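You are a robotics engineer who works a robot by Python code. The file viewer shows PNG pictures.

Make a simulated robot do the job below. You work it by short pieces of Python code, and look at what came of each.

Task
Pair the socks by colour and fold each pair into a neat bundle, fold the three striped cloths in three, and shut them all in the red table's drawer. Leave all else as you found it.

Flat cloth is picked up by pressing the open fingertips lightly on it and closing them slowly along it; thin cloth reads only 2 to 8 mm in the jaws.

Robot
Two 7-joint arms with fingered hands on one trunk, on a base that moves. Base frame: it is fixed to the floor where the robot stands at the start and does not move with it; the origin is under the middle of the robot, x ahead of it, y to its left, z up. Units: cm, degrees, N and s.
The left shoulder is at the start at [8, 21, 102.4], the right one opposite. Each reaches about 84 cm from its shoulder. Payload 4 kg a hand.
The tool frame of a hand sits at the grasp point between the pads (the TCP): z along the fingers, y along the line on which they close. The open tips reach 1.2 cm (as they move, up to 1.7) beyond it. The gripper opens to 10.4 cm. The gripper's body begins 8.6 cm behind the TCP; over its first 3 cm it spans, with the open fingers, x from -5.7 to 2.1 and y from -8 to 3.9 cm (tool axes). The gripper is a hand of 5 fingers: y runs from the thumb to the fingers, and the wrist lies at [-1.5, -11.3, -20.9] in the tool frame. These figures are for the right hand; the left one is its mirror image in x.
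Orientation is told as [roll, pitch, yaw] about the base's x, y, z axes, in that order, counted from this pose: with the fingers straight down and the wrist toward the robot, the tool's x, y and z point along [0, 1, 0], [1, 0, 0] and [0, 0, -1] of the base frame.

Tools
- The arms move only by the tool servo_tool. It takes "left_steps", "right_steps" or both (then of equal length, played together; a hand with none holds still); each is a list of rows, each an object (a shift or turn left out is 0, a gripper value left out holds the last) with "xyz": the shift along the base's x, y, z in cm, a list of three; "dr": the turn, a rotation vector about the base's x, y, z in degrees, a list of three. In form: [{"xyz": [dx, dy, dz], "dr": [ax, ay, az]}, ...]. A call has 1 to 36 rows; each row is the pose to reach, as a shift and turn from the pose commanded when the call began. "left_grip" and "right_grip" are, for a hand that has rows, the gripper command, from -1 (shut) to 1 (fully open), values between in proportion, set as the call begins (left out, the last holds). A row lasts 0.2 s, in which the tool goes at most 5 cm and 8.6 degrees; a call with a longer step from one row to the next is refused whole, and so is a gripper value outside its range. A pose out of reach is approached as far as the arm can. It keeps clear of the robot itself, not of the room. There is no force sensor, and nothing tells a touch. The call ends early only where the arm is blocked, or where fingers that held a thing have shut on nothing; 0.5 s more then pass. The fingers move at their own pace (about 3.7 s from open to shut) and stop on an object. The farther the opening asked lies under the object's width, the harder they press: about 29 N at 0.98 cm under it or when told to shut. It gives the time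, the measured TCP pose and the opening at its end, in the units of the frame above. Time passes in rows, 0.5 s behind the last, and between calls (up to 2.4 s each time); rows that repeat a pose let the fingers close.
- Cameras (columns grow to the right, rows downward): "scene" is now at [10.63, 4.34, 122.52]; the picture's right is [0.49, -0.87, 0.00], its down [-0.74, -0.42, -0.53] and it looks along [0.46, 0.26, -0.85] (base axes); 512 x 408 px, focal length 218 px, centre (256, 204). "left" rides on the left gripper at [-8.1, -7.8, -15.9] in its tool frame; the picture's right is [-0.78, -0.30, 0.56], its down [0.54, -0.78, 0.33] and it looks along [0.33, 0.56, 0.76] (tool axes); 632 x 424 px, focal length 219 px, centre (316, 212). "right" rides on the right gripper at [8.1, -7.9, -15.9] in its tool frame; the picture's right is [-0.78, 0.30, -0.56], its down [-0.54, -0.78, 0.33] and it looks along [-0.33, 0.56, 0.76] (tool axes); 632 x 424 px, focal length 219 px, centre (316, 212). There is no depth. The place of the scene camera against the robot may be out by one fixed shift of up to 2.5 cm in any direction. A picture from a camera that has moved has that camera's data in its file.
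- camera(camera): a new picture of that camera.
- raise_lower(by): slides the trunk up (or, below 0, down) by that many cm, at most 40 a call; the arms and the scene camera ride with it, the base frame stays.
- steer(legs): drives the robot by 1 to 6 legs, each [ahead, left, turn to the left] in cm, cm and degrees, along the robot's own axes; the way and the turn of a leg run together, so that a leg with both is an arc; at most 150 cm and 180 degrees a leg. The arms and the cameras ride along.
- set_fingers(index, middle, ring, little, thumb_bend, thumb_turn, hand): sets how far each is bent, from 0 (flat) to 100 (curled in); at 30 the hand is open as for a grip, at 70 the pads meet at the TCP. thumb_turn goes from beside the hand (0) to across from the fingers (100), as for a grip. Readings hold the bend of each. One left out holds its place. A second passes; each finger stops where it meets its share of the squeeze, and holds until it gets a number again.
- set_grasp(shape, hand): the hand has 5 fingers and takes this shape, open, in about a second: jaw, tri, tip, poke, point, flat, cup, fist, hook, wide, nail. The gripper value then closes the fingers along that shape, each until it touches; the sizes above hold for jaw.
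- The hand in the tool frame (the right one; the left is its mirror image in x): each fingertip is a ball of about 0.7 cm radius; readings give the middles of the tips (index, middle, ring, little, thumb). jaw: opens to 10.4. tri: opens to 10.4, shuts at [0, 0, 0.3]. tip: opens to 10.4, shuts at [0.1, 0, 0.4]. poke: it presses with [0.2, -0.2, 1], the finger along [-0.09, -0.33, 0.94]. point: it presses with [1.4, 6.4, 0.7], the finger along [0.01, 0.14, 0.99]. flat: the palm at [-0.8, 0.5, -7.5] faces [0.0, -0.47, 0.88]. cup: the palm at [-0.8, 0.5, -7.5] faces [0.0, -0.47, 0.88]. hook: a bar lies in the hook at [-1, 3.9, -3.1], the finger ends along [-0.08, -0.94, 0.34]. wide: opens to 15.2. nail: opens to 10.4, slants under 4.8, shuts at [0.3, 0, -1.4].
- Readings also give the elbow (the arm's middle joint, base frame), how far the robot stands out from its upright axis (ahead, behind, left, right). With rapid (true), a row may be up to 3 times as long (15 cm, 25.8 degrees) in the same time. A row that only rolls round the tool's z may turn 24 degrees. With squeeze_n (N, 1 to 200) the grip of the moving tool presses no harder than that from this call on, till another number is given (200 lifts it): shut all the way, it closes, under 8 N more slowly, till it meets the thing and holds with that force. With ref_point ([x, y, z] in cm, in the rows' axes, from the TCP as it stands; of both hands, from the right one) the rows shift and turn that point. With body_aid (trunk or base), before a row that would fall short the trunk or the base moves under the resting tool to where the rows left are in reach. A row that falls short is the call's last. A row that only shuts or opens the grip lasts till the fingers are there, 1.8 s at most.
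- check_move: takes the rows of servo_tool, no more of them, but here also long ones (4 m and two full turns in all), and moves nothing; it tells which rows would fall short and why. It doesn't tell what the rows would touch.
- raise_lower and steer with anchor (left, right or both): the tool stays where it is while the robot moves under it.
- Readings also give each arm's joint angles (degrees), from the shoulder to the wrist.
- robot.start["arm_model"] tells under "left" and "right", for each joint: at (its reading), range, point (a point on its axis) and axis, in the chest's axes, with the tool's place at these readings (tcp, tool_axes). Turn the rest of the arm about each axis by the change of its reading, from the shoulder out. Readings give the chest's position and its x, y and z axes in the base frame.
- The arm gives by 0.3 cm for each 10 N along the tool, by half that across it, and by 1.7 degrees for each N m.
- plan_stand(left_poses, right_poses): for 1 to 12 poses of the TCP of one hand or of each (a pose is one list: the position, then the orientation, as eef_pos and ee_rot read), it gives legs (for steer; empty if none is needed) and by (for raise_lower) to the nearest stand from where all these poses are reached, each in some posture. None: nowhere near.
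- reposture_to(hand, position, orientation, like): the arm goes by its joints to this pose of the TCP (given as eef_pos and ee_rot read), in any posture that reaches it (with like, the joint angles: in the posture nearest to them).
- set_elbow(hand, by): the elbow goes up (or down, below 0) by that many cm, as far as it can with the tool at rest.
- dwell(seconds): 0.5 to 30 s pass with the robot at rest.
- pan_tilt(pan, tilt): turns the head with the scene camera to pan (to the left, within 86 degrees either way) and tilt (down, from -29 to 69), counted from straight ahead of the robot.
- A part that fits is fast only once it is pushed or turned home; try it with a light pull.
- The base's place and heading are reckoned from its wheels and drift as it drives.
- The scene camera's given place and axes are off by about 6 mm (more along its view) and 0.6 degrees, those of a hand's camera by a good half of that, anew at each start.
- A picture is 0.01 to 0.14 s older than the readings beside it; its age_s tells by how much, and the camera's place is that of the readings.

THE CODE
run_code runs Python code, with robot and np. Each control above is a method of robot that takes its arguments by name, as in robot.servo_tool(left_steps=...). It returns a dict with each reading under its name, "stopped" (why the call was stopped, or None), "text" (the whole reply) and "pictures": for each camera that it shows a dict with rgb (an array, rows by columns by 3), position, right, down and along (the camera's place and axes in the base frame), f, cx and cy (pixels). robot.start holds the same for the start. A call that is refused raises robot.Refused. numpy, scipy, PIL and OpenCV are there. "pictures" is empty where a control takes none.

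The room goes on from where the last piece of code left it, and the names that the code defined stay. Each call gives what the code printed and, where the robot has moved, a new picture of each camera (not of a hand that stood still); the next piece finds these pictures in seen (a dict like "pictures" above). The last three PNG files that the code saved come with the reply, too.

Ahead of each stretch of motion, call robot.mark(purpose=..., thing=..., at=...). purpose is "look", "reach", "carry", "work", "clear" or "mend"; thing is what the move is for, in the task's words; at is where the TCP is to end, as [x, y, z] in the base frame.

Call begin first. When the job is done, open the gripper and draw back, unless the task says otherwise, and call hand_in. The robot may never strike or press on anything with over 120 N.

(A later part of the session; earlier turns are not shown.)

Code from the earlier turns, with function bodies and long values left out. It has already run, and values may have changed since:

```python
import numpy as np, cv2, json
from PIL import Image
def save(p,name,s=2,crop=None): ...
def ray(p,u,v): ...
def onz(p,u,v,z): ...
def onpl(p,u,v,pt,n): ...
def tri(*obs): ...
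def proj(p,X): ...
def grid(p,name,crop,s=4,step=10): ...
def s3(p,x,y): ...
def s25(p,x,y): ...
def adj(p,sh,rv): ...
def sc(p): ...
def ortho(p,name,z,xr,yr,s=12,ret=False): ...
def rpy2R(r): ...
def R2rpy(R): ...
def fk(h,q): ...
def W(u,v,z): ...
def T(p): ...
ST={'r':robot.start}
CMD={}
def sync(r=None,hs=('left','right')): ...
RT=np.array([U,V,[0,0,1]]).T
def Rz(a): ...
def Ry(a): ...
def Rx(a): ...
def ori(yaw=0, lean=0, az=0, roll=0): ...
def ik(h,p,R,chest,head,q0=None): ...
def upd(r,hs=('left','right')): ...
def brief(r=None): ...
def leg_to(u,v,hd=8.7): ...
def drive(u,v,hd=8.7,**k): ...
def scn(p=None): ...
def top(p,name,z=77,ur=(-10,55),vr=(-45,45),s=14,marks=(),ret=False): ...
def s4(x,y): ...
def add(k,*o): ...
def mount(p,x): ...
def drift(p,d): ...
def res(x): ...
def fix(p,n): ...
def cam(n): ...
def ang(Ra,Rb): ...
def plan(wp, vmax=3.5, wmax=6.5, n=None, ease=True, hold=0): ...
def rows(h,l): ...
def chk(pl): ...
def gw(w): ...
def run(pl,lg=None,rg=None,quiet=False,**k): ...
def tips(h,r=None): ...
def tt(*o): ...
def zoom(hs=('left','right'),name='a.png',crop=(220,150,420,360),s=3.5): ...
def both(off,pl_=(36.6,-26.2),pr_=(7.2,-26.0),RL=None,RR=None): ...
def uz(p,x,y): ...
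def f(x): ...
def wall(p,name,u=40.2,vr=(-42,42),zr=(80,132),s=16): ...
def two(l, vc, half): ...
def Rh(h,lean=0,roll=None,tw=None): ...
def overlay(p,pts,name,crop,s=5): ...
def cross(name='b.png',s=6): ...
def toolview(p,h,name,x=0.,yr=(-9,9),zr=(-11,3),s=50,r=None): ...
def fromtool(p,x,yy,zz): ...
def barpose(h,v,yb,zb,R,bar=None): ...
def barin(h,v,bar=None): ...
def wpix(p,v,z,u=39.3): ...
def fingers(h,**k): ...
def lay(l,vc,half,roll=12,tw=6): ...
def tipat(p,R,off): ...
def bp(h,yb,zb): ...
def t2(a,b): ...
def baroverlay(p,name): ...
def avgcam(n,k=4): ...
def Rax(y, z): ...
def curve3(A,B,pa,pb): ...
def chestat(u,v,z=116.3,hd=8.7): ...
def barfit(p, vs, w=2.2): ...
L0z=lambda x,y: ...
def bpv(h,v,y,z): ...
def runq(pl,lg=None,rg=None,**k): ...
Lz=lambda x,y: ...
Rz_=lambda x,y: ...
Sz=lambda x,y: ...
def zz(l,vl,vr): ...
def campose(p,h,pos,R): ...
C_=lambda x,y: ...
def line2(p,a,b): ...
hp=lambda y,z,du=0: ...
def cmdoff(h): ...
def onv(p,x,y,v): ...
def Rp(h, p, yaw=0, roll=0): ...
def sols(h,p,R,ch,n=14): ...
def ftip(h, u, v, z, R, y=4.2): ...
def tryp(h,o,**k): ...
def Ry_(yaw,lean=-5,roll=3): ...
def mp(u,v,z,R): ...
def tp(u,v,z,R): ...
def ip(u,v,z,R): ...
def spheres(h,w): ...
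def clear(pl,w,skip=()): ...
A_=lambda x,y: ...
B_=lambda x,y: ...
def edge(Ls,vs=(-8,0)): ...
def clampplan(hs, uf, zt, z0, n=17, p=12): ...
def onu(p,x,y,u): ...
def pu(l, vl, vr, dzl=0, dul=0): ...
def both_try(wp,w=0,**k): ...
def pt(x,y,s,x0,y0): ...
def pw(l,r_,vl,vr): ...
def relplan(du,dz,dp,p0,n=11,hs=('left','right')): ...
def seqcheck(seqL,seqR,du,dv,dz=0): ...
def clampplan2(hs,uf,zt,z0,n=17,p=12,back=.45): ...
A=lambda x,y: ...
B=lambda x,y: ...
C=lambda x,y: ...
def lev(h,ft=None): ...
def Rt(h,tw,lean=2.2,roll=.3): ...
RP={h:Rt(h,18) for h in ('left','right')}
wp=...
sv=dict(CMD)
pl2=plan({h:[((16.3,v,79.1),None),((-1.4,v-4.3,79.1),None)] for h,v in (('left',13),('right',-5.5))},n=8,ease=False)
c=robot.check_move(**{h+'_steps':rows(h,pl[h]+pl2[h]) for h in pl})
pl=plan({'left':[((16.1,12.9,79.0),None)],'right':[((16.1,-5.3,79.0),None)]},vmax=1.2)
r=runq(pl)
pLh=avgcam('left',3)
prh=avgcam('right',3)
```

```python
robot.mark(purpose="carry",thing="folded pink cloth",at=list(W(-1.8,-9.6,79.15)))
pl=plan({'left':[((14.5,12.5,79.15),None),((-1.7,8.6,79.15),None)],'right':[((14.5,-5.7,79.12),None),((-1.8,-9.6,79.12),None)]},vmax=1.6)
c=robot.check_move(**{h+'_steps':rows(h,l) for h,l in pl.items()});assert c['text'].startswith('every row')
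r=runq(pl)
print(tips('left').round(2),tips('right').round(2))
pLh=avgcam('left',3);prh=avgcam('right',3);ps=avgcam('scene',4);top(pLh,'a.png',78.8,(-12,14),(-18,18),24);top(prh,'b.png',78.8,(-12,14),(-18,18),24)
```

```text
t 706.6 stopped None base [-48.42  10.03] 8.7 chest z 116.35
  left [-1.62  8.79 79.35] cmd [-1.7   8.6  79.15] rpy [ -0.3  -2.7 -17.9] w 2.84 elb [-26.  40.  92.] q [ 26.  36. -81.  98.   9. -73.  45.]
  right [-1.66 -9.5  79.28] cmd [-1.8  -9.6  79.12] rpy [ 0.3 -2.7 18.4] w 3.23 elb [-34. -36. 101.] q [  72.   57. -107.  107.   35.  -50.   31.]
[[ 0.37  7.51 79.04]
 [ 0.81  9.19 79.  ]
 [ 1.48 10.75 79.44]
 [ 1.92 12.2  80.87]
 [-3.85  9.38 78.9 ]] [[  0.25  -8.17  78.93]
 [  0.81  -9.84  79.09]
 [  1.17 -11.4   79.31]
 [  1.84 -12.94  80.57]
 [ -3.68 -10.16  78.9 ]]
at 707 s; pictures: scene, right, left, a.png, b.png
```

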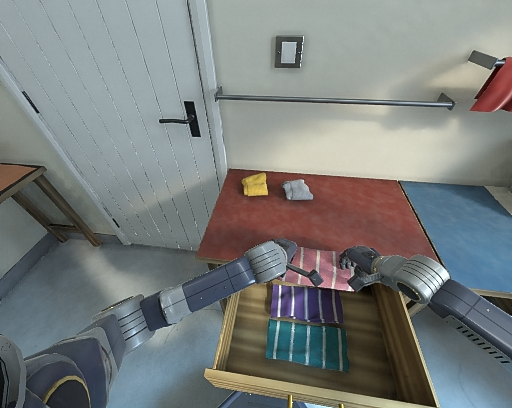

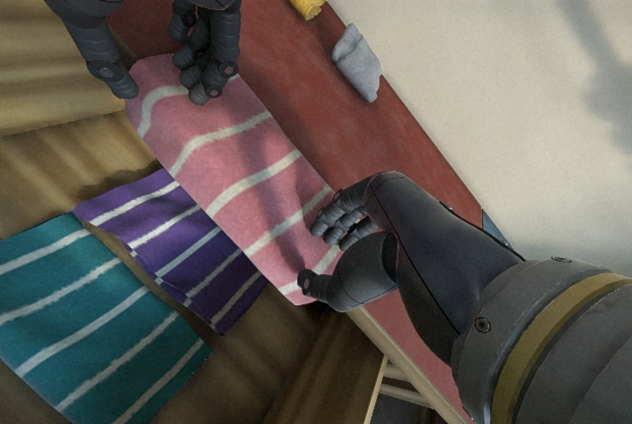

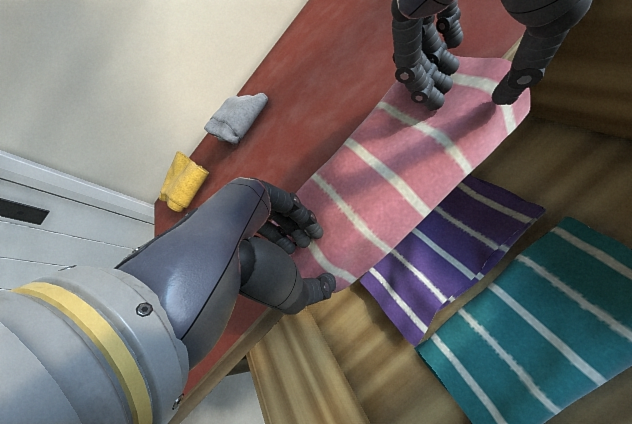

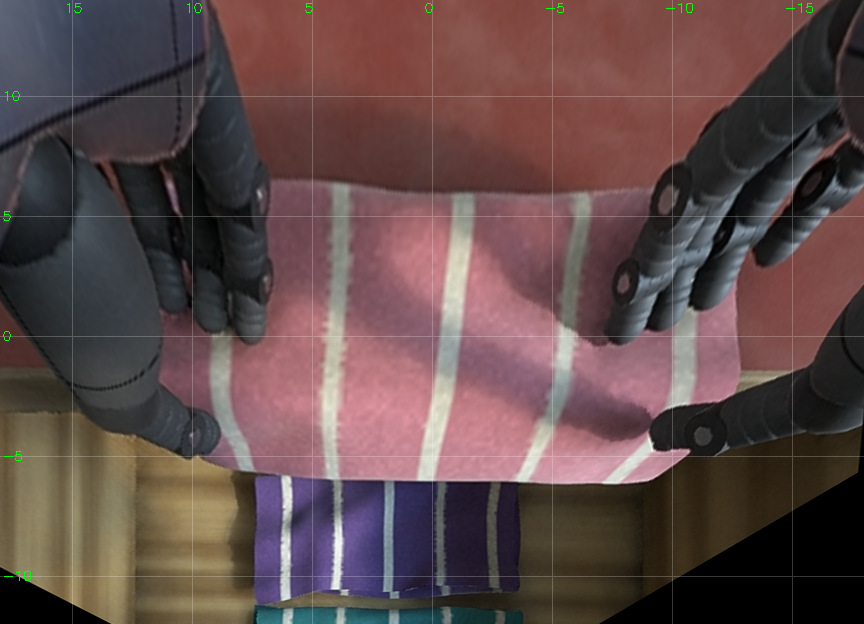

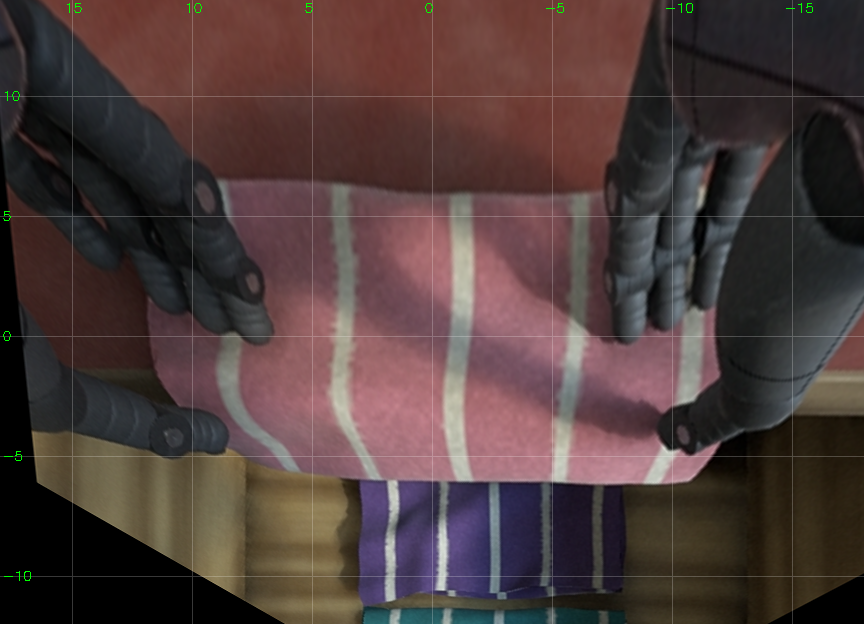

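```python
RB={'left':Rt('left',14),'right':Rt('right',26)}
def bw(du=0):
    return {'left':[((-2.3-du,8.6,79.15),None),((-2.3-du,8.6,81.5),None),((12-du,15,86),None),((34.3-du,22.3,85),RB['left']),((34.3-du,22.3,80),None)],
    'right':[((-2.4-du,-9.6,79.12),None),((-2.4-du,-9.6,81.5),None),((12-du,-4.5,86),None),((33.8-du,4.0,85),RB['right']),((33.8-du,4.0,80),None)]}
for du in (0,4,7):
    pl=both_try(bw(du),3.4,vmax=3.6)
```

```text
16 ['left hand would fall short: row 12, 13, 14, 15, 16 (row 12: joint 4 at its end (1 is at the shoulder); short by 2.3 cm and 0.0 degrees; no clear posture reaches the last pose from here; it does with the base 10.0 cm ahead and 0.0 to the left; with body_aid the', 'right hand would fall short: row 12, 13, 14, 15, 16 (row 12: joint 4 at its end (1 is at the shoulder); short by 3.1 cm and 1.0 degrees; no clear posture reaches the last pose from here; it does with the base 10.0 cm ahead and 0.0 to the left and the trunk mov']
{('left', 'top'): (0.7, 'row', 0, 'sph', 5), ('right', 'top'): (0.7, 'row', 0, 'sph', 5), 'hands': 2.2}
17 ['left hand would fall short: row 15, 16, 17 (row 15: joint 4 at its end (1 is at the shoulder); short by 0.6 cm and 0.0 degrees; the last pose is in reach with the trunk moved by -10.0 cm; with body_aid the robot looks for a place from which the rows are in rea', 'right hand would fall short: row 14, 15, 16, 17 (row 14: joint 4 at its end (1 is at the shoulder); short by 1.1 cm and 1.0 degrees; no clear posture reaches the last pose from here; it does with the base 10.0 cm ahead and 0.0 to the left; with body_aid the ro']
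{('left', 'top'): (0.4, 'row', 0, 'sph', 5), ('right', 'top'): (0.4, 'row', 0, 'sph', 5), 'hands': 2.2}
18 ['every row is in reach']
{('left', 'top'): (0.4, 'row', 0, 'sph', 5), ('right', 'top'): (0.4, 'row', 0, 'sph', 5), 'hands': 2.2}
at 707 s; pictures: scene
```

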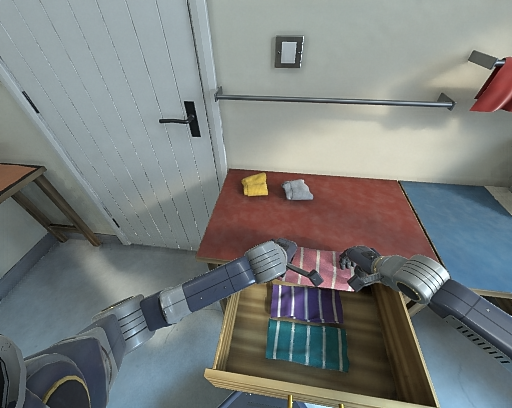

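```python
print('rail',onu(ps,300,99,40.2),onu(ps,240,97,40.2),ST['r']['stands out'])
du=7.5
wp={'left':[((-2.3,8.6,79.15),None),((-2.0,8.7,81.5),None),((10,14,85.5),None),((34.3-du,22.3,85.5),RB['left'])],
    'right':[((-2.4,-9.6,79.12),None),((-2.1,-9.5,81.5),None),((10,-4.5,85.5),None),((33.8-du,4.0,85.5),RB['right'])]}
pl0=plan({h:l[:1] for h,l in wp.items()},n=2,ease=False)
sv=dict(CMD)
for h in pl0: CMD[h]=pl0[h][-1]
pl1=plan({h:l[1:] for h,l in wp.items()},vmax=3.4)
for h in pl0: CMD[h]=pl1[h][-1]
RE={'left':Rt('left',26),'right':Rt('right',17)}
pl2=plan({'left':[((34.3-du,22.3,80),None),((15-du,20.5,80),RE['left']),((0.5-du,19.5,80),None)],'right':[((33.8-du,4,80),None),((17-du,-18.5,80),RE['right']),((0.5-du,-20.5,80),None)]},n=14,ease=False)
clear(pl2,3.4)
CMD.update(sv)
pl={h:pl0[h]+pl1[h] for h in pl0}
c=robot.check_move(**{h+'_steps':rows(h,pl[h]+pl2[h]) for h in pl});print(len(pl['left']),c['text'][:500])
```

```text
rail [ 40.2    8.08 112.64] [ 40.2   28.03 112.65] [53.0, 27.0, 37.0, 54.0]
{('left', 'top'): (1.2, 'row', 10, 'sph', 20), ('right', 'top'): (1.2, 'row', 11, 'sph', 20), 'hands': 3.2}
15 every row is in reach
left fingertips at the last pose, as now bent (base frame): [[37.3, 42.4, 79.6], [37.8, 44.0, 79.6], [38.4, 45.6, 80.0], [38.9, 47.0, 81.3], [33.0, 44.3, 79.5]]
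right fingertips at the last pose, as now bent (base frame): [[43.3, 5.5, 79.7], [44.0, 4.0, 79.7], [44.8, 2.4, 80.0], [45.6, 1.1, 81.2], [39.3, 2.9, 79.6]]
at 707 s; pictures: scene
```

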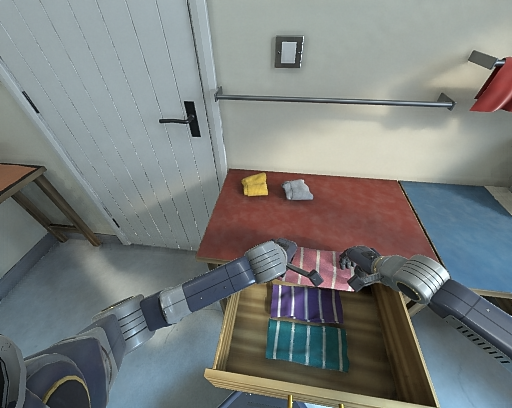

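```python
r=runq(pl0)
robot.mark(purpose="reach",thing="sock bundles",at=list(W(33.8,4,80)))
r=run(pl1)
r=drive(-48.4+du,10);sync(r);brief(r)
pLh=avgcam('left',4);prh=avgcam('right',4);top(pLh,'a.png',80,(22,48),(-6,34),22);top(prh,'b.png',80,(22,48),(-6,34),22)
```

```text
t 707.8 stopped None base [-48.4   10.03] 8.7 chest z 116.34
  left [-2.16  8.78 79.37] cmd [-2.3   8.6  79.15] rpy [ -0.2  -2.8 -17.9] w 3.33 elb [-26.  41.  92.] q [ 27.  36. -83. 100.   8. -74.  46.]
  right [-2.13 -9.57 79.34] cmd [-2.4  -9.6  79.12] rpy [ 0.2 -3.  18.4] w 3.27 elb [-35. -36. 101.] q [  73.   57. -108.  109.   34.  -50.   31.]
t 712.0 stopped None base [-48.41  10.03] 8.7 chest z 116.33
  left [26.77 22.48 85.39] cmd [26.8 22.3 85.5] rpy [ -0.3  -2.5 -13.9] w 3.17 elb [-13.  37. 105.] q [ 10.  69. -56.  34.  48. -50.   4.]
  right [26.39  4.   85.43] cmd [26.3  4.  85.5] rpy [ 0.7 -2.3 26.1] w 3.3 elb [-12. -15. 108.] q [  4.  76. -72.  25.  74. -45.  -9.]
t 713.7 stopped None base [-40.74   9.96] 8.6 chest z 116.33
  left [34.26 22.43 85.41] cmd [34.26 22.43 85.41] rpy [ -0.4  -2.3 -13.9] w 3.17 elb [ -6.  37. 105.] q [ 10.  70. -55.  33.  48. -51.   4.]
  right [33.86  4.01 85.45] cmd [33.86  4.01 85.45] rpy [ 0.6 -2.3 26.2] w 3.3 elb [ -4. -15. 108.] q [  4.  76. -72.  25.  74. -45.  -9.]
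at 714 s; pictures: scene, right, left, a.png, b.png
```

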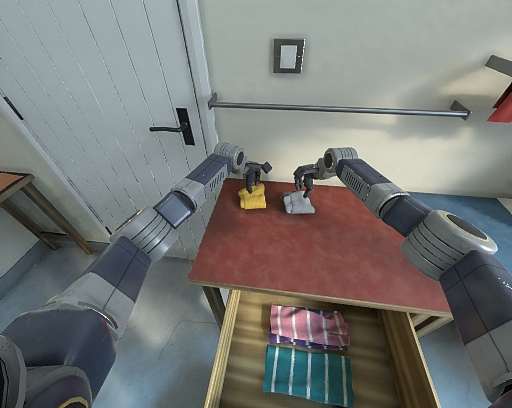

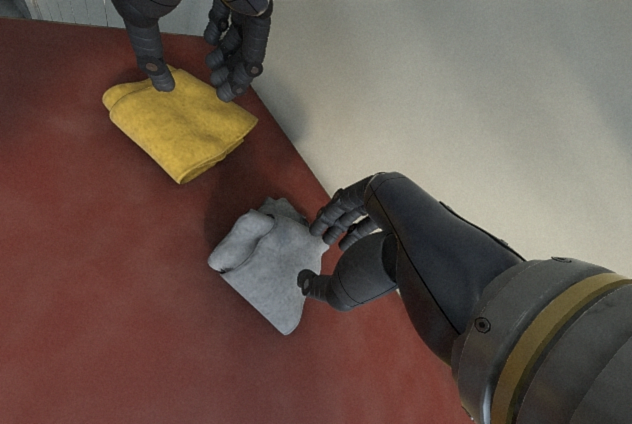

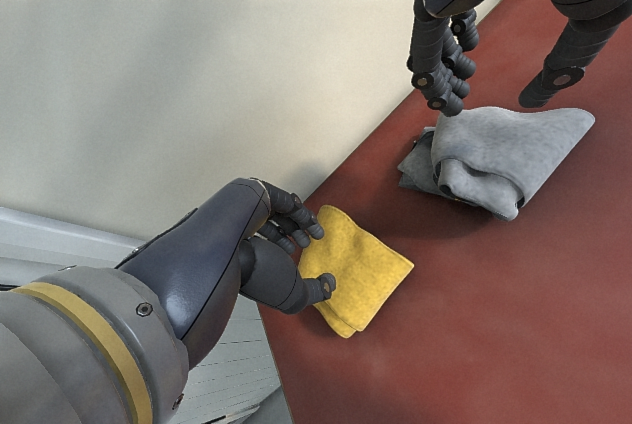

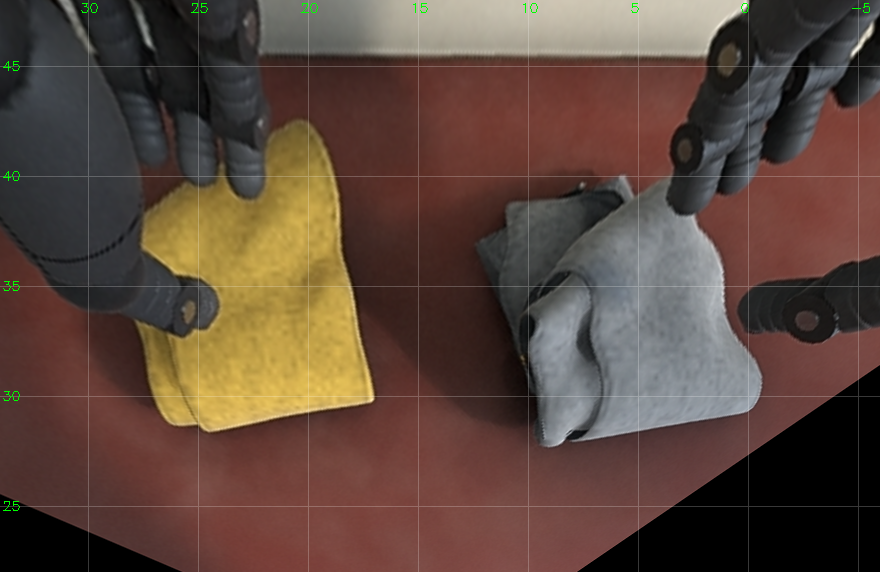

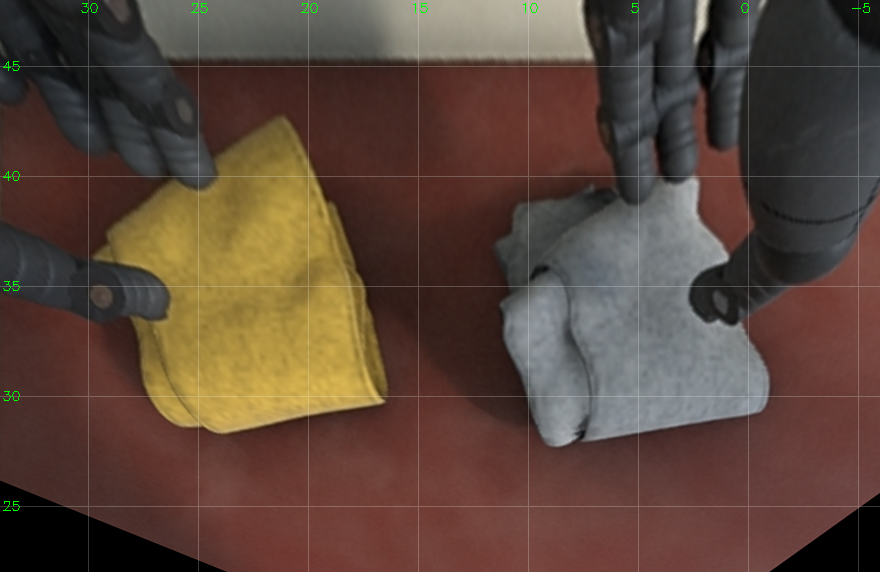

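```python
ps=avgcam('scene',10);save(ps,'a.png',9,(255,292,370,408));top(ps,'b.png',59.5,(-26,8),(-20,18),24);save(pLh,'c.png',4,(380,80,620,250))
```

```text
at 714 s; pictures: a.png, b.png, c.png
```

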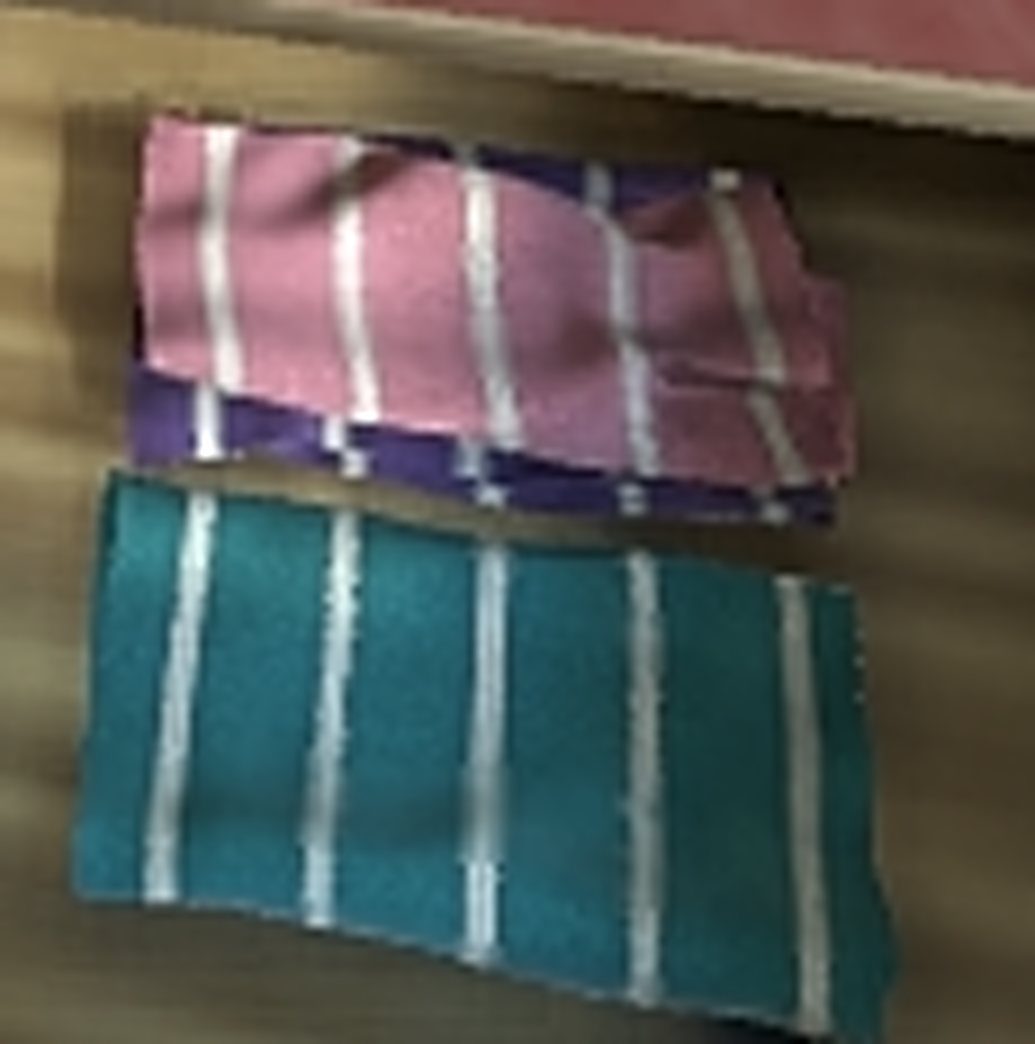

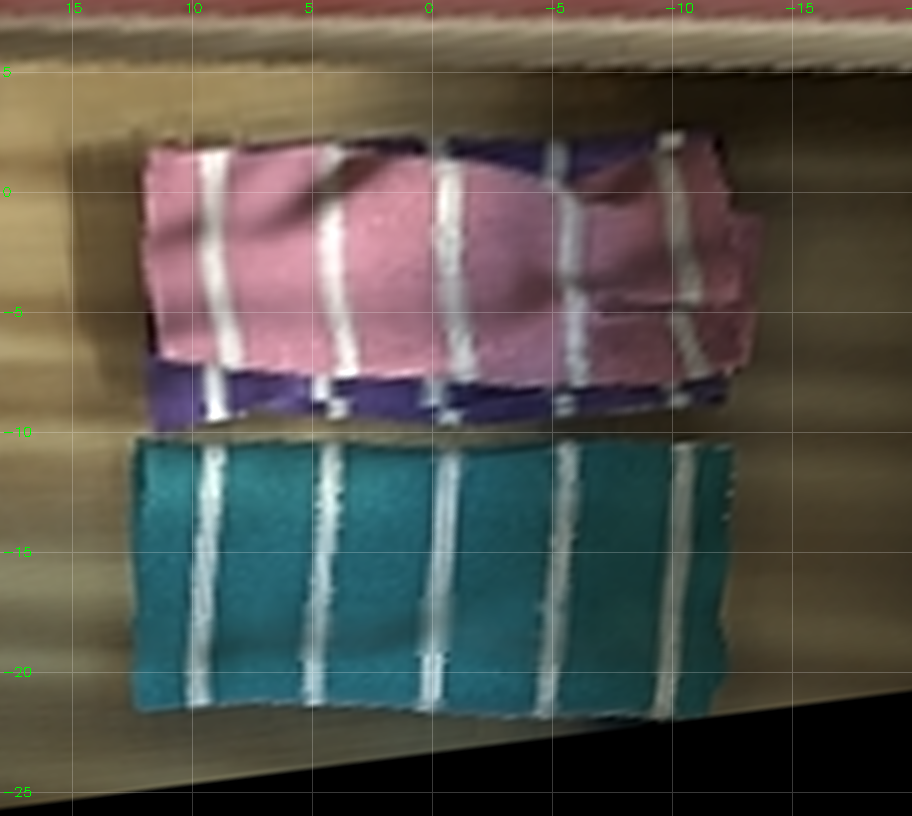

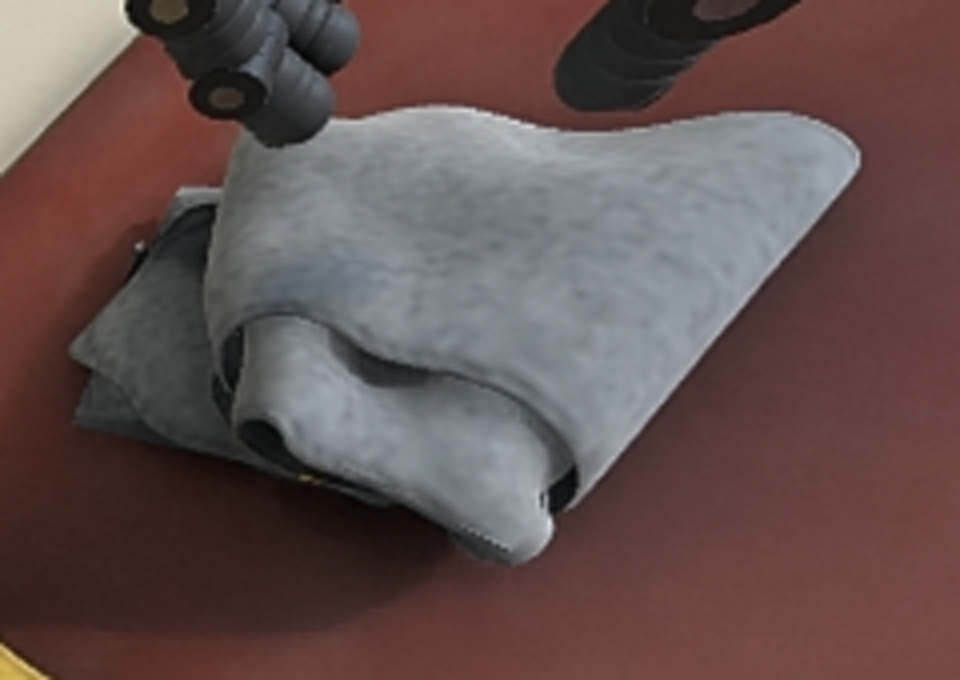

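```python
save(prh,'a.png',6,(195,185,345,345));save(prh,'b.png',5,(90,55,270,195));save(pLh,'c.png',6,(290,195,430,345))
```

```text
at 714 s; pictures: a.png, b.png, c.png
```

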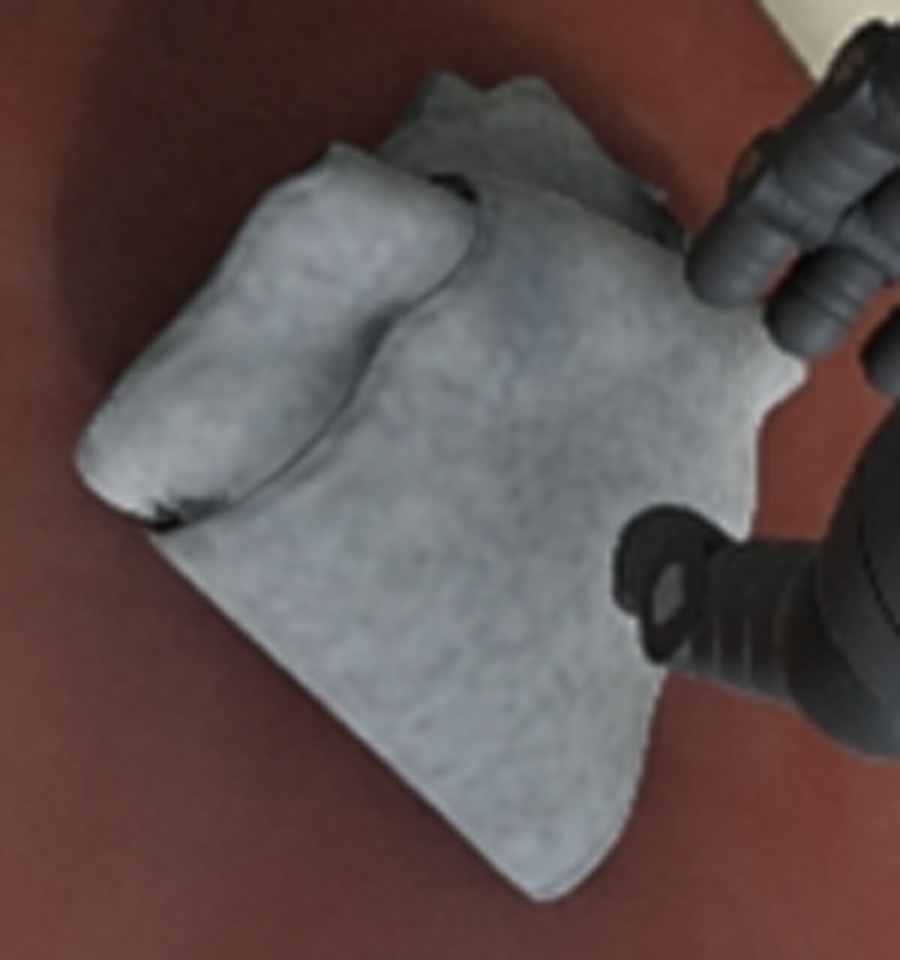

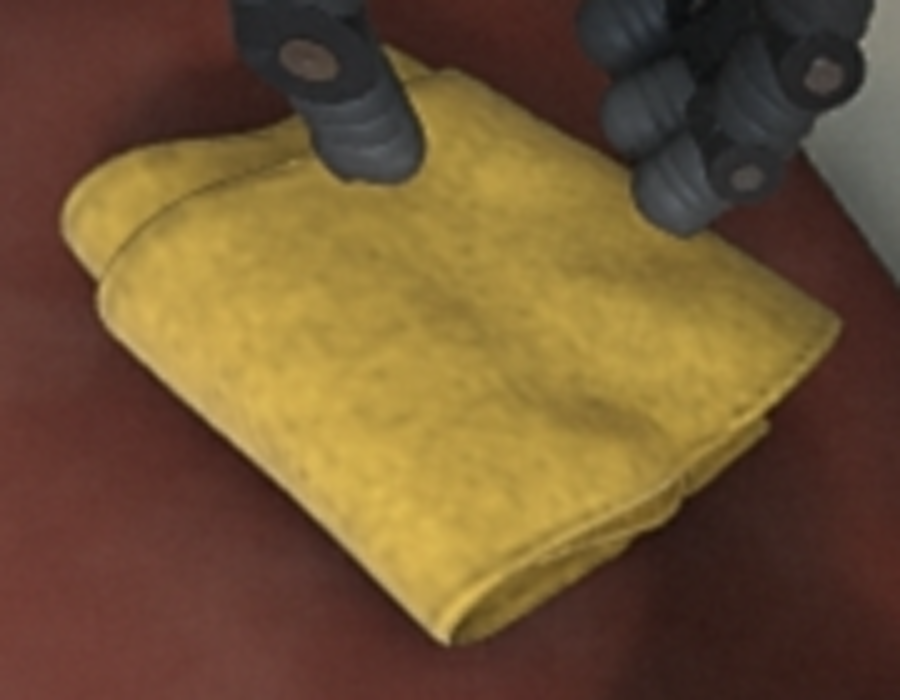

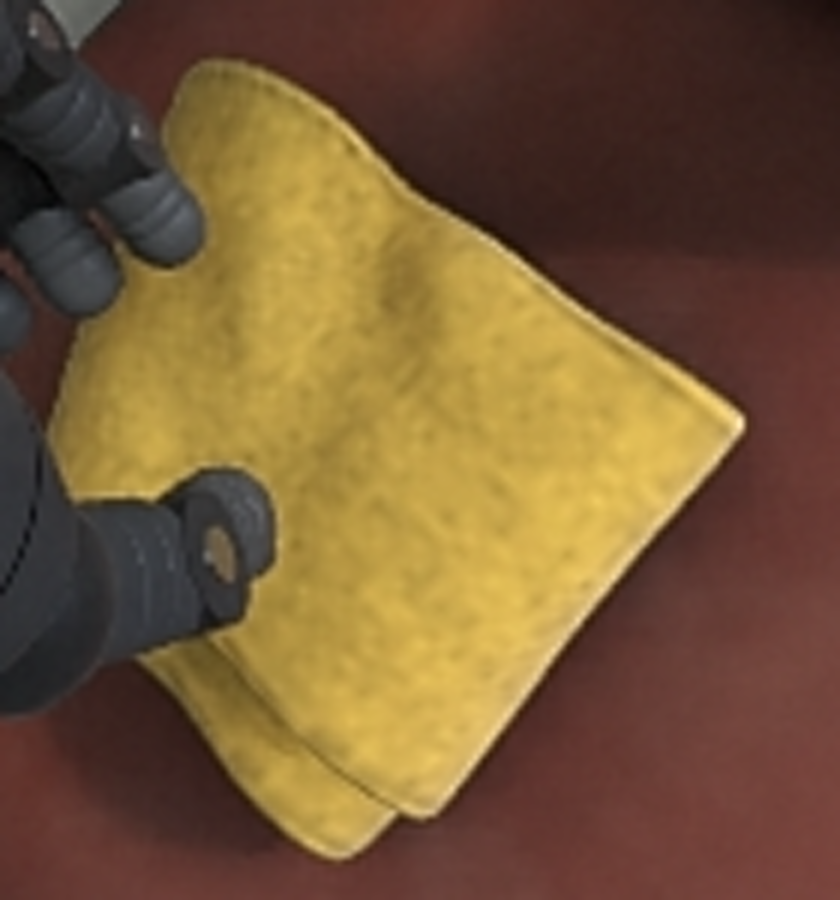

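```python
A=lambda x,y:(prh,*pt(x,y,6,195,185));B=lambda x,y:(pLh,*pt(x,y,4,380,80));A2=lambda x,y:(prh,*pt(x,y,5,90,55));B2=lambda x,y:(pLh,*pt(x,y,6,290,195))
for nm,o in [('g roll left',(A(472,200),B(250,318))),('g roll right',(A(805,372),B(245,128))),('g near left',(A(152,532),B(570,510))),('g near right',(A(540,902),B(860,160))),('g heel',(A(335,145),B(245,430))),('g bottom',(A(440,70),B(75,420))),('g dip',(A(375,345),B(400,368))),
 ('y near right',(A2(452,640),B2(745,422))),('y near left',(A2(102,315),B2(432,818))),('y far right',(A2(840,318),B2(205,62)))]:
    x,e=tt(*o);print(nm,x.round(1),e)
```

```text
g roll left [34.1  8.9 82.8] [0.02, 0.02]
g roll right [42.3  1.6 77. ] [0.05, 0.05]
g near left [28.2  7.6 78.9] [0.09, 0.09]
g near right [29.8 -1.2 78.6] [0.03, 0.03]
g heel [32.6 10.8 82.6] [0.17, 0.17]
g bottom [38.2 11.9 78. ] [0.04, 0.04]
g dip [31.6  8.  81.8] [0.1, 0.1]
y near right [30.2 17.1 78.8] [0.08, 0.08]
y near left [28.6 25.  78.9] [0.04, 0.04]
y far right [40.3 19.6 82.5] [0.05, 0.05]
at 714 s; pictures: none, as the robot has not moved
```

```python
p0=robot.start['pictures']['scene'];top(p0,'a.png',78.3,(-5,50),(-42,42),12)
prh=avgcam('right',10);pLh=avgcam('left',10)
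def enh(p,name,s,crop,g=.6):
    a=np.asarray(p['rgb']).astype(float)[crop[1]:crop[3],crop[0]:crop[2]];a=(a/ np.percentile(a,99.5)).clip(0,1)**g*255
    a=cv2.resize(a.astype(np.uint8),None,fx=s,fy=s,interpolation=cv2.INTER_CUBIC);b=cv2.GaussianBlur(a,(0,0),s*1.2);Image.fromarray(cv2.addWeighted(a,1.8,b,-.8,0)).save(name)
enh(prh,'b.png',10,(165,100,265,190),.9);enh(pLh,'c.png',7,(390,115,535,230),.6)
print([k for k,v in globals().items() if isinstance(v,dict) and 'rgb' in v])
```

```text
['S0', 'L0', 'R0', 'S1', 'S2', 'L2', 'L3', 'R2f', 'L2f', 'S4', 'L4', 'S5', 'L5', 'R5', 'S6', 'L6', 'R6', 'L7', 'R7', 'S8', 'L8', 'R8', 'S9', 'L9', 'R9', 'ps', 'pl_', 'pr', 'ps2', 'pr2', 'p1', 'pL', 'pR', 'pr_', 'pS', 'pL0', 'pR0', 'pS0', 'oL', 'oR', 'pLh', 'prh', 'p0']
at 714 s; pictures: a.png, b.png, c.png
```

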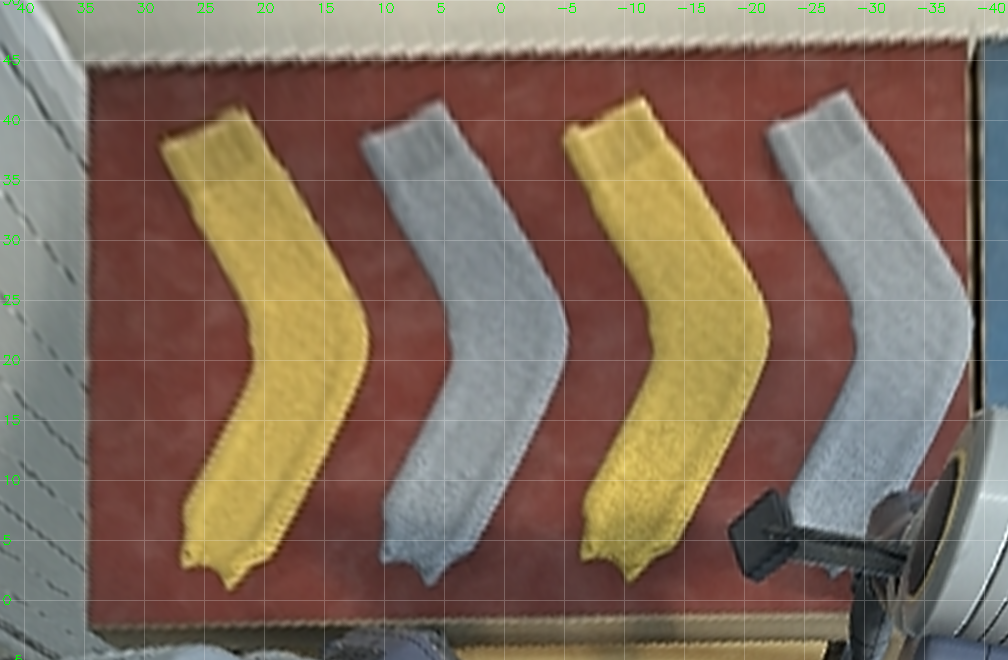

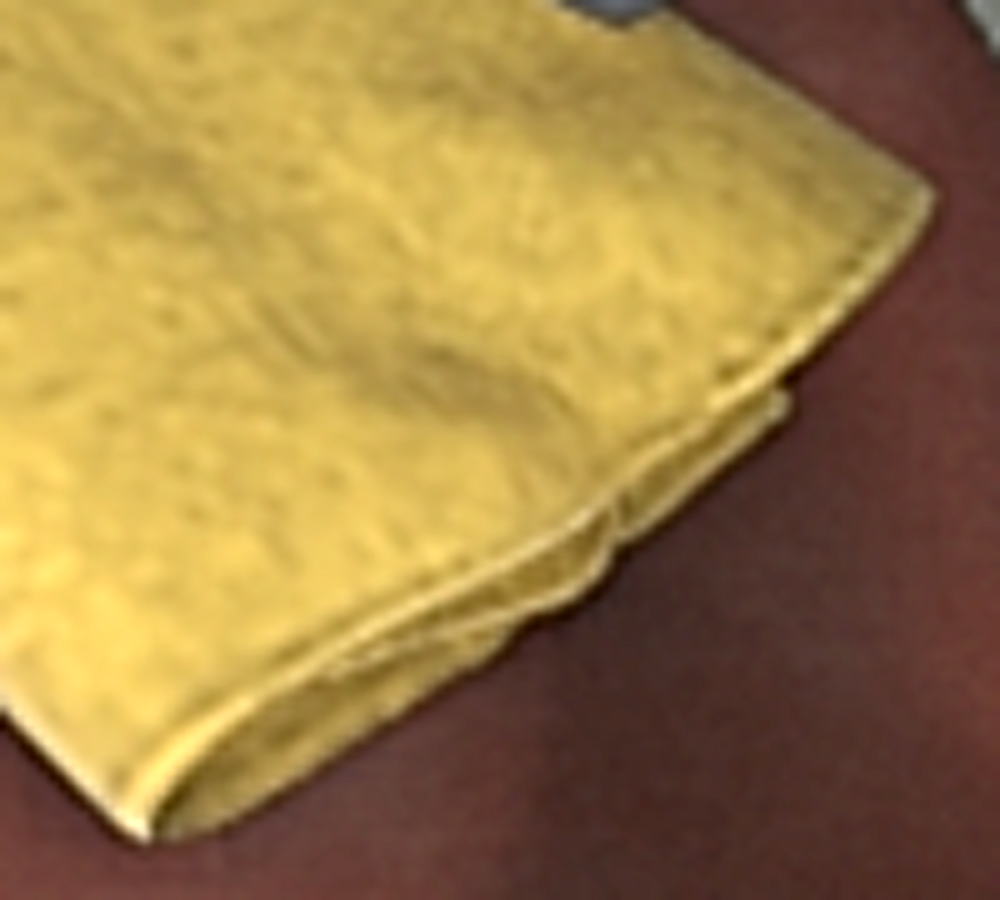

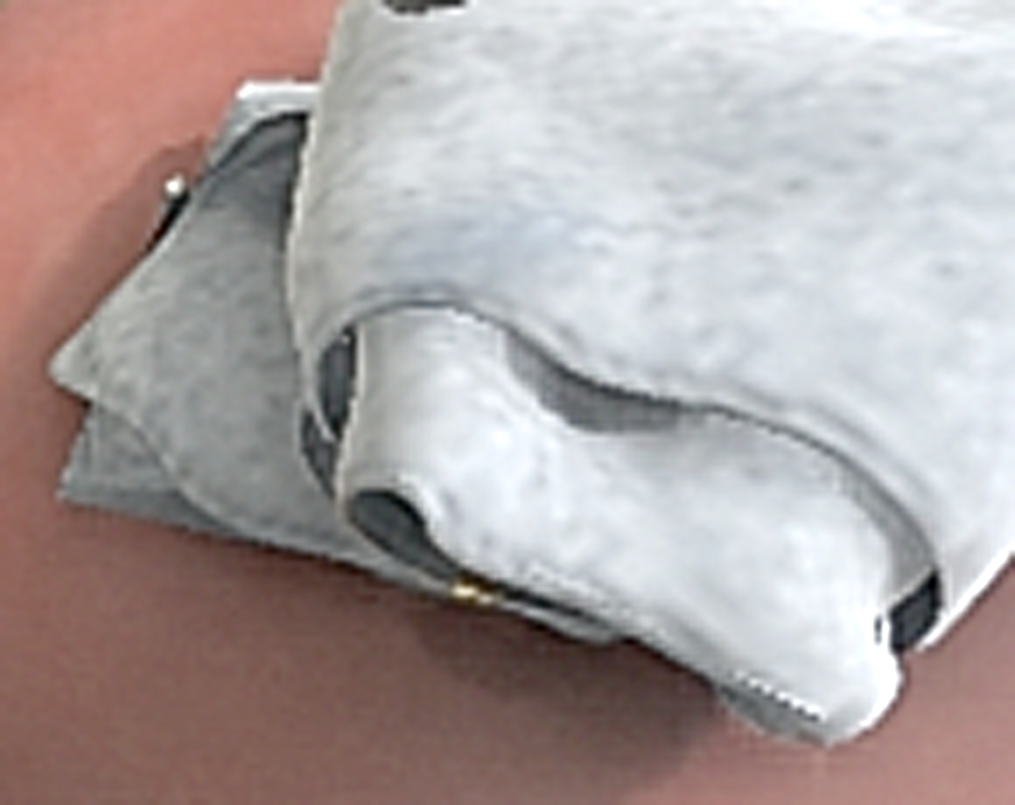

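```python
pl=plan({'left':[((33.9,22.0,79.8),None)],'right':[((33.2,4.3,79.8),None)]},vmax=1.3)
c=robot.check_move(**{h+'_steps':rows(h,l) for h,l in pl.items()});print(c['text'][:200]);assert c['text'].startswith('every row');clear(pl,3.3)
r=runq(pl)
print(tips('left').round(2),tips('right').round(2),r['left_bend'],r['right_bend'])
```

```text
every row is in reach
left fingertips at the last pose, as now bent (base frame): [[77.7, 51.3, 79.5], [77.8, 52.9, 79.5], [78.0, 54.6, 79.9], [78.2, 56.1, 81.2], [73.0, 52.3, 79.4]]
right fingertips 
{('left', 'top'): (1.0, 'row', 6, 'sph', 20), ('right', 'top'): (1.0, 'row', 6, 'sph', 20), 'hands': 2.8}
t 715.5 stopped None base [-40.74   9.96] 8.6 chest z 116.37
  left [33.96 22.04 80.59] cmd [33.9 22.  79.8] rpy [ -0.2  -2.8 -13.9] w 3.27 elb [ -6.  36. 103.] q [  7.  66. -54.  27.  48. -43.   2.]
  right [33.28  4.41 80.55] cmd [33.2  4.3 79.8] rpy [ 0.5 -3.1 26.2] w 3.1 elb [ -5. -13. 106.] q [  1.  71. -70.  20.  74. -39. -13.]
[[36.11 20.97 80.33]
 [36.48 22.43 80.32]
 [37.02 24.15 80.75]
 [37.26 25.69 82.12]
 [31.77 22.63 80.16]] [[35.11  6.01 80.28]
 [35.89  4.44 80.33]
 [36.52  2.93 80.66]
 [37.4   1.71 81.83]
 [31.23  3.35 80.09]] [58.0, 58.0, 58.0, 58.0, 57.0, 100.0] [58.0, 58.0, 58.0, 58.0, 58.0, 100.0]
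at 715 s; pictures: scene, right, left
```

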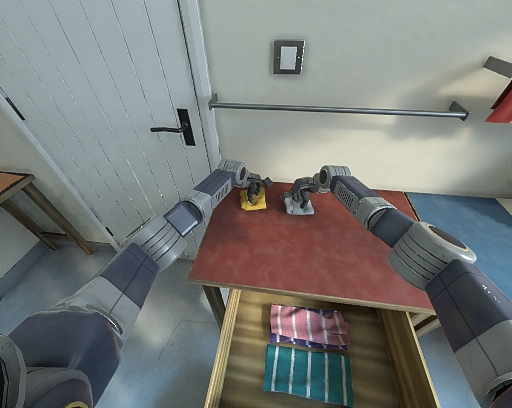

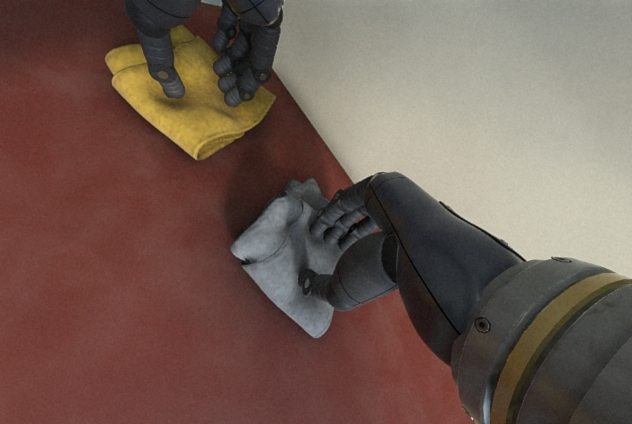

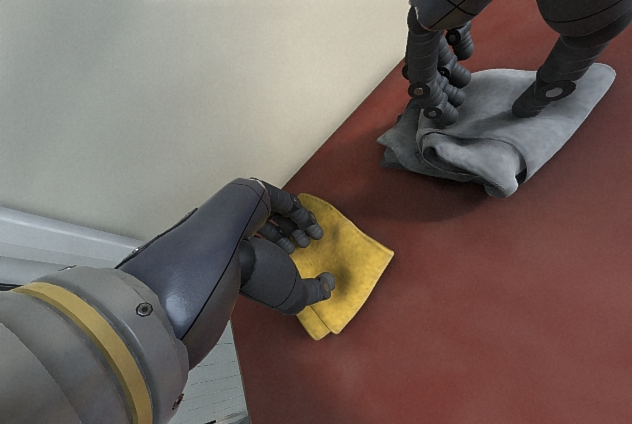

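```python
RE={'left':Rt('left',26),'right':Rt('right',16)}
wp={'left':[((32.7,21.9,80.3),None),((15,19,80.3),Rt('left',23)),((-0.9,17.0,80.3),RE['left'])],'right':[((32.2,3.6,80.25),None),((15,-11,80.25),Rt('right',18)),((-1.0,-18.8,80.25),RE['right'])]}
pl=both_try(wp,3.3,vmax=2.2)
```

```text
21 ['every row is in reach']
{('left', 'top'): (1.4, 'row', 0, 'sph', 20), ('right', 'top'): (1.3, 'row', 0, 'sph', 20), 'hands': 3.1}
at 715 s; pictures: scene
```

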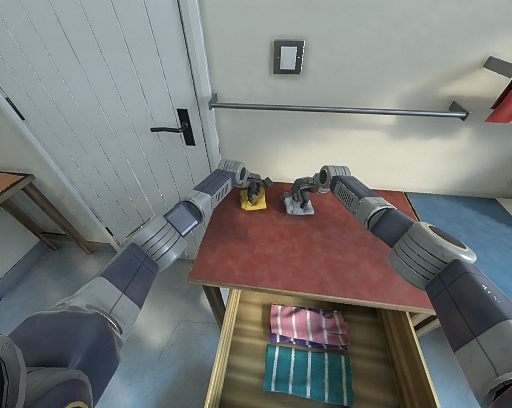

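```python
robot.mark(purpose="carry",thing="sock bundles",at=list(W(-1,-18.8,80.25)))
wp={'left':[((32.7,21.9,80.3),None),((15,19,80.3),Rt('left',23)),((1.6,17.0,80.3),RE['left'])],'right':[((32.2,3.6,80.25),None),((15,-12,80.25),Rt('right',18)),((1.6,-18.8,80.25),RE['right'])]}
pl=plan(wp,vmax=2.2);c=robot.check_move(**{h+'_steps':rows(h,l) for h,l in pl.items()});assert c['text'].startswith('every row')
r=runq(pl)
print(tips('left').round(2),tips('right').round(2))
pLh=avgcam('left',6);prh=avgcam('right',6);ps=avgcam('scene',4);top(pLh,'a.png',79,(-8,14),(6,30),32);top(prh,'b.png',79,(-8,14),(-30,-6),32)
```

```text
t 720.0 stopped None base [-40.74   9.96] 8.6 chest z 116.42
  left [ 1.73 16.98 80.69] cmd [ 1.6 17.  80.3] rpy [ -0.   -2.6 -25.8] w 3.17 elb [-29.  42.  89.] q [ 62.  22. -93. 114.  14. -72.  14.]
  right [  1.65 -18.7   80.62] cmd [  1.6  -18.8   80.25] rpy [ 0.4 -2.7 16.3] w 2.87 elb [-37. -37. 101.] q [  94.   58. -107.  111.   50.  -48.    8.]
[[ 3.52 15.51 80.38]
 [ 4.27 16.85 80.42]
 [ 5.01 18.39 80.76]
 [ 5.7  19.87 82.23]
 [-0.36 17.95 80.33]] [[  3.4  -17.6   80.34]
 [  3.83 -19.24  80.29]
 [  3.72 -21.    80.6 ]
 [  4.3  -22.26  81.79]
 [ -0.41 -19.32  80.36]]
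at 723 s; pictures: scene, right, left, a.png, b.png
```

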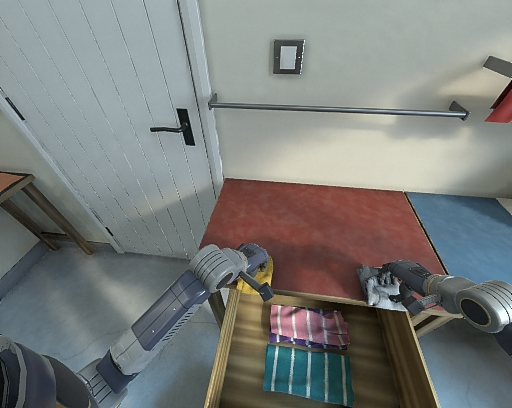

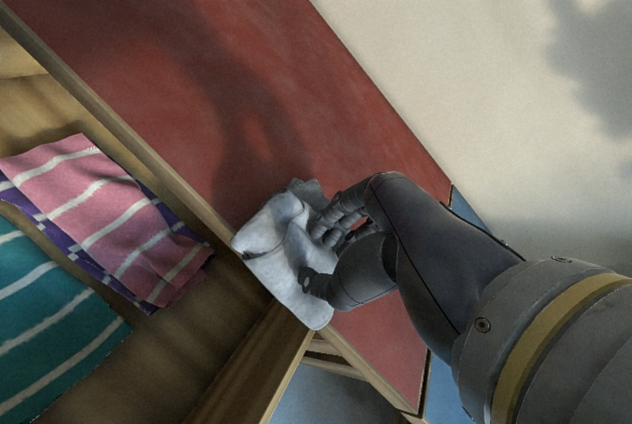

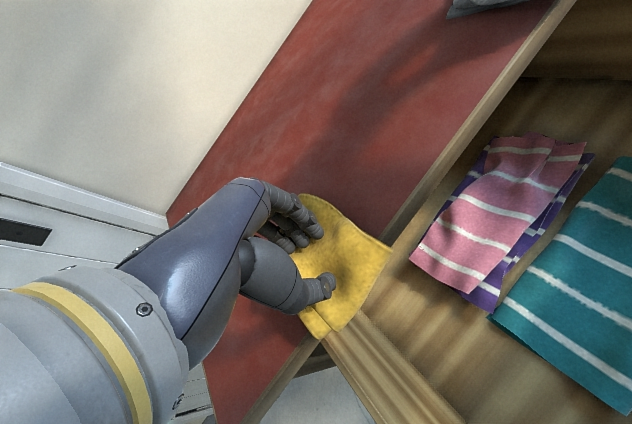

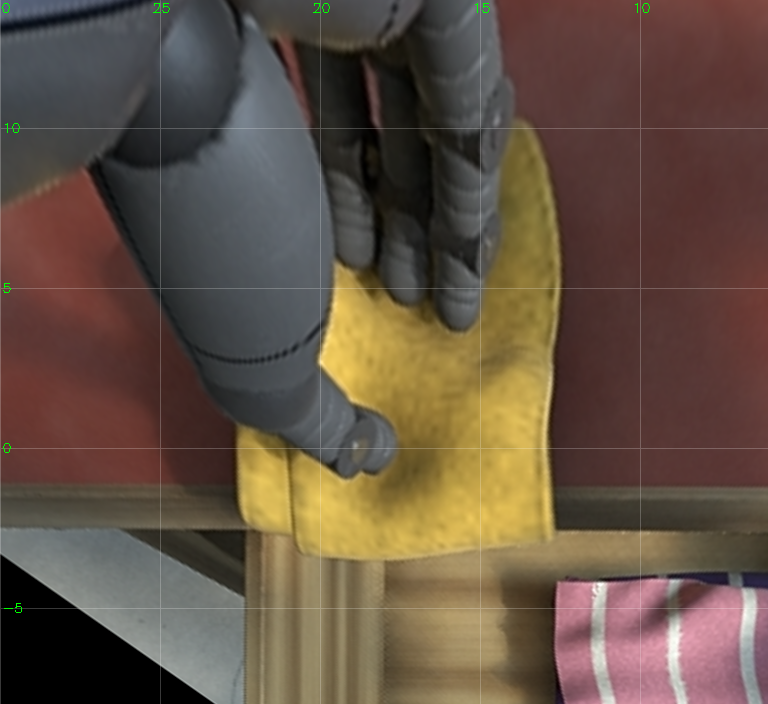

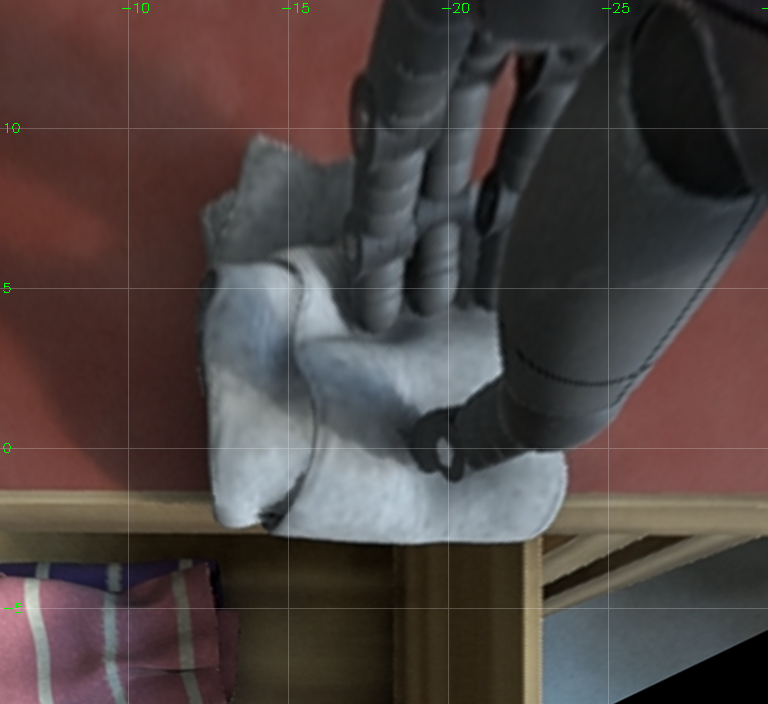

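```python
print(ST['r']['t'],cmdoff('left')[:2],cmdoff('right')[:2])
pLh=avgcam('left',10);prh=avgcam('right',10);ps=avgcam('scene',10)
enh(pLh,'a.png',5,(400,120,610,320),.7);enh(prh,'b.png',4.5,(0,120,230,330),.6)
print(T(pLh['position']),T(prh['position']),T(ps['position']))
```

```text
720.0 [[-0.04 -0.05 -0.38]
 [-0.04  0.2  -0.42]] [[-0.03 -0.02 -0.44]
 [-0.   -0.06 -0.39]]
[-9.69 13.18 96.41] [ -8.88 -13.18  96.18] [-28.52  12.29 138.5 ]
at 723 s; pictures: scene, a.png, b.png
```

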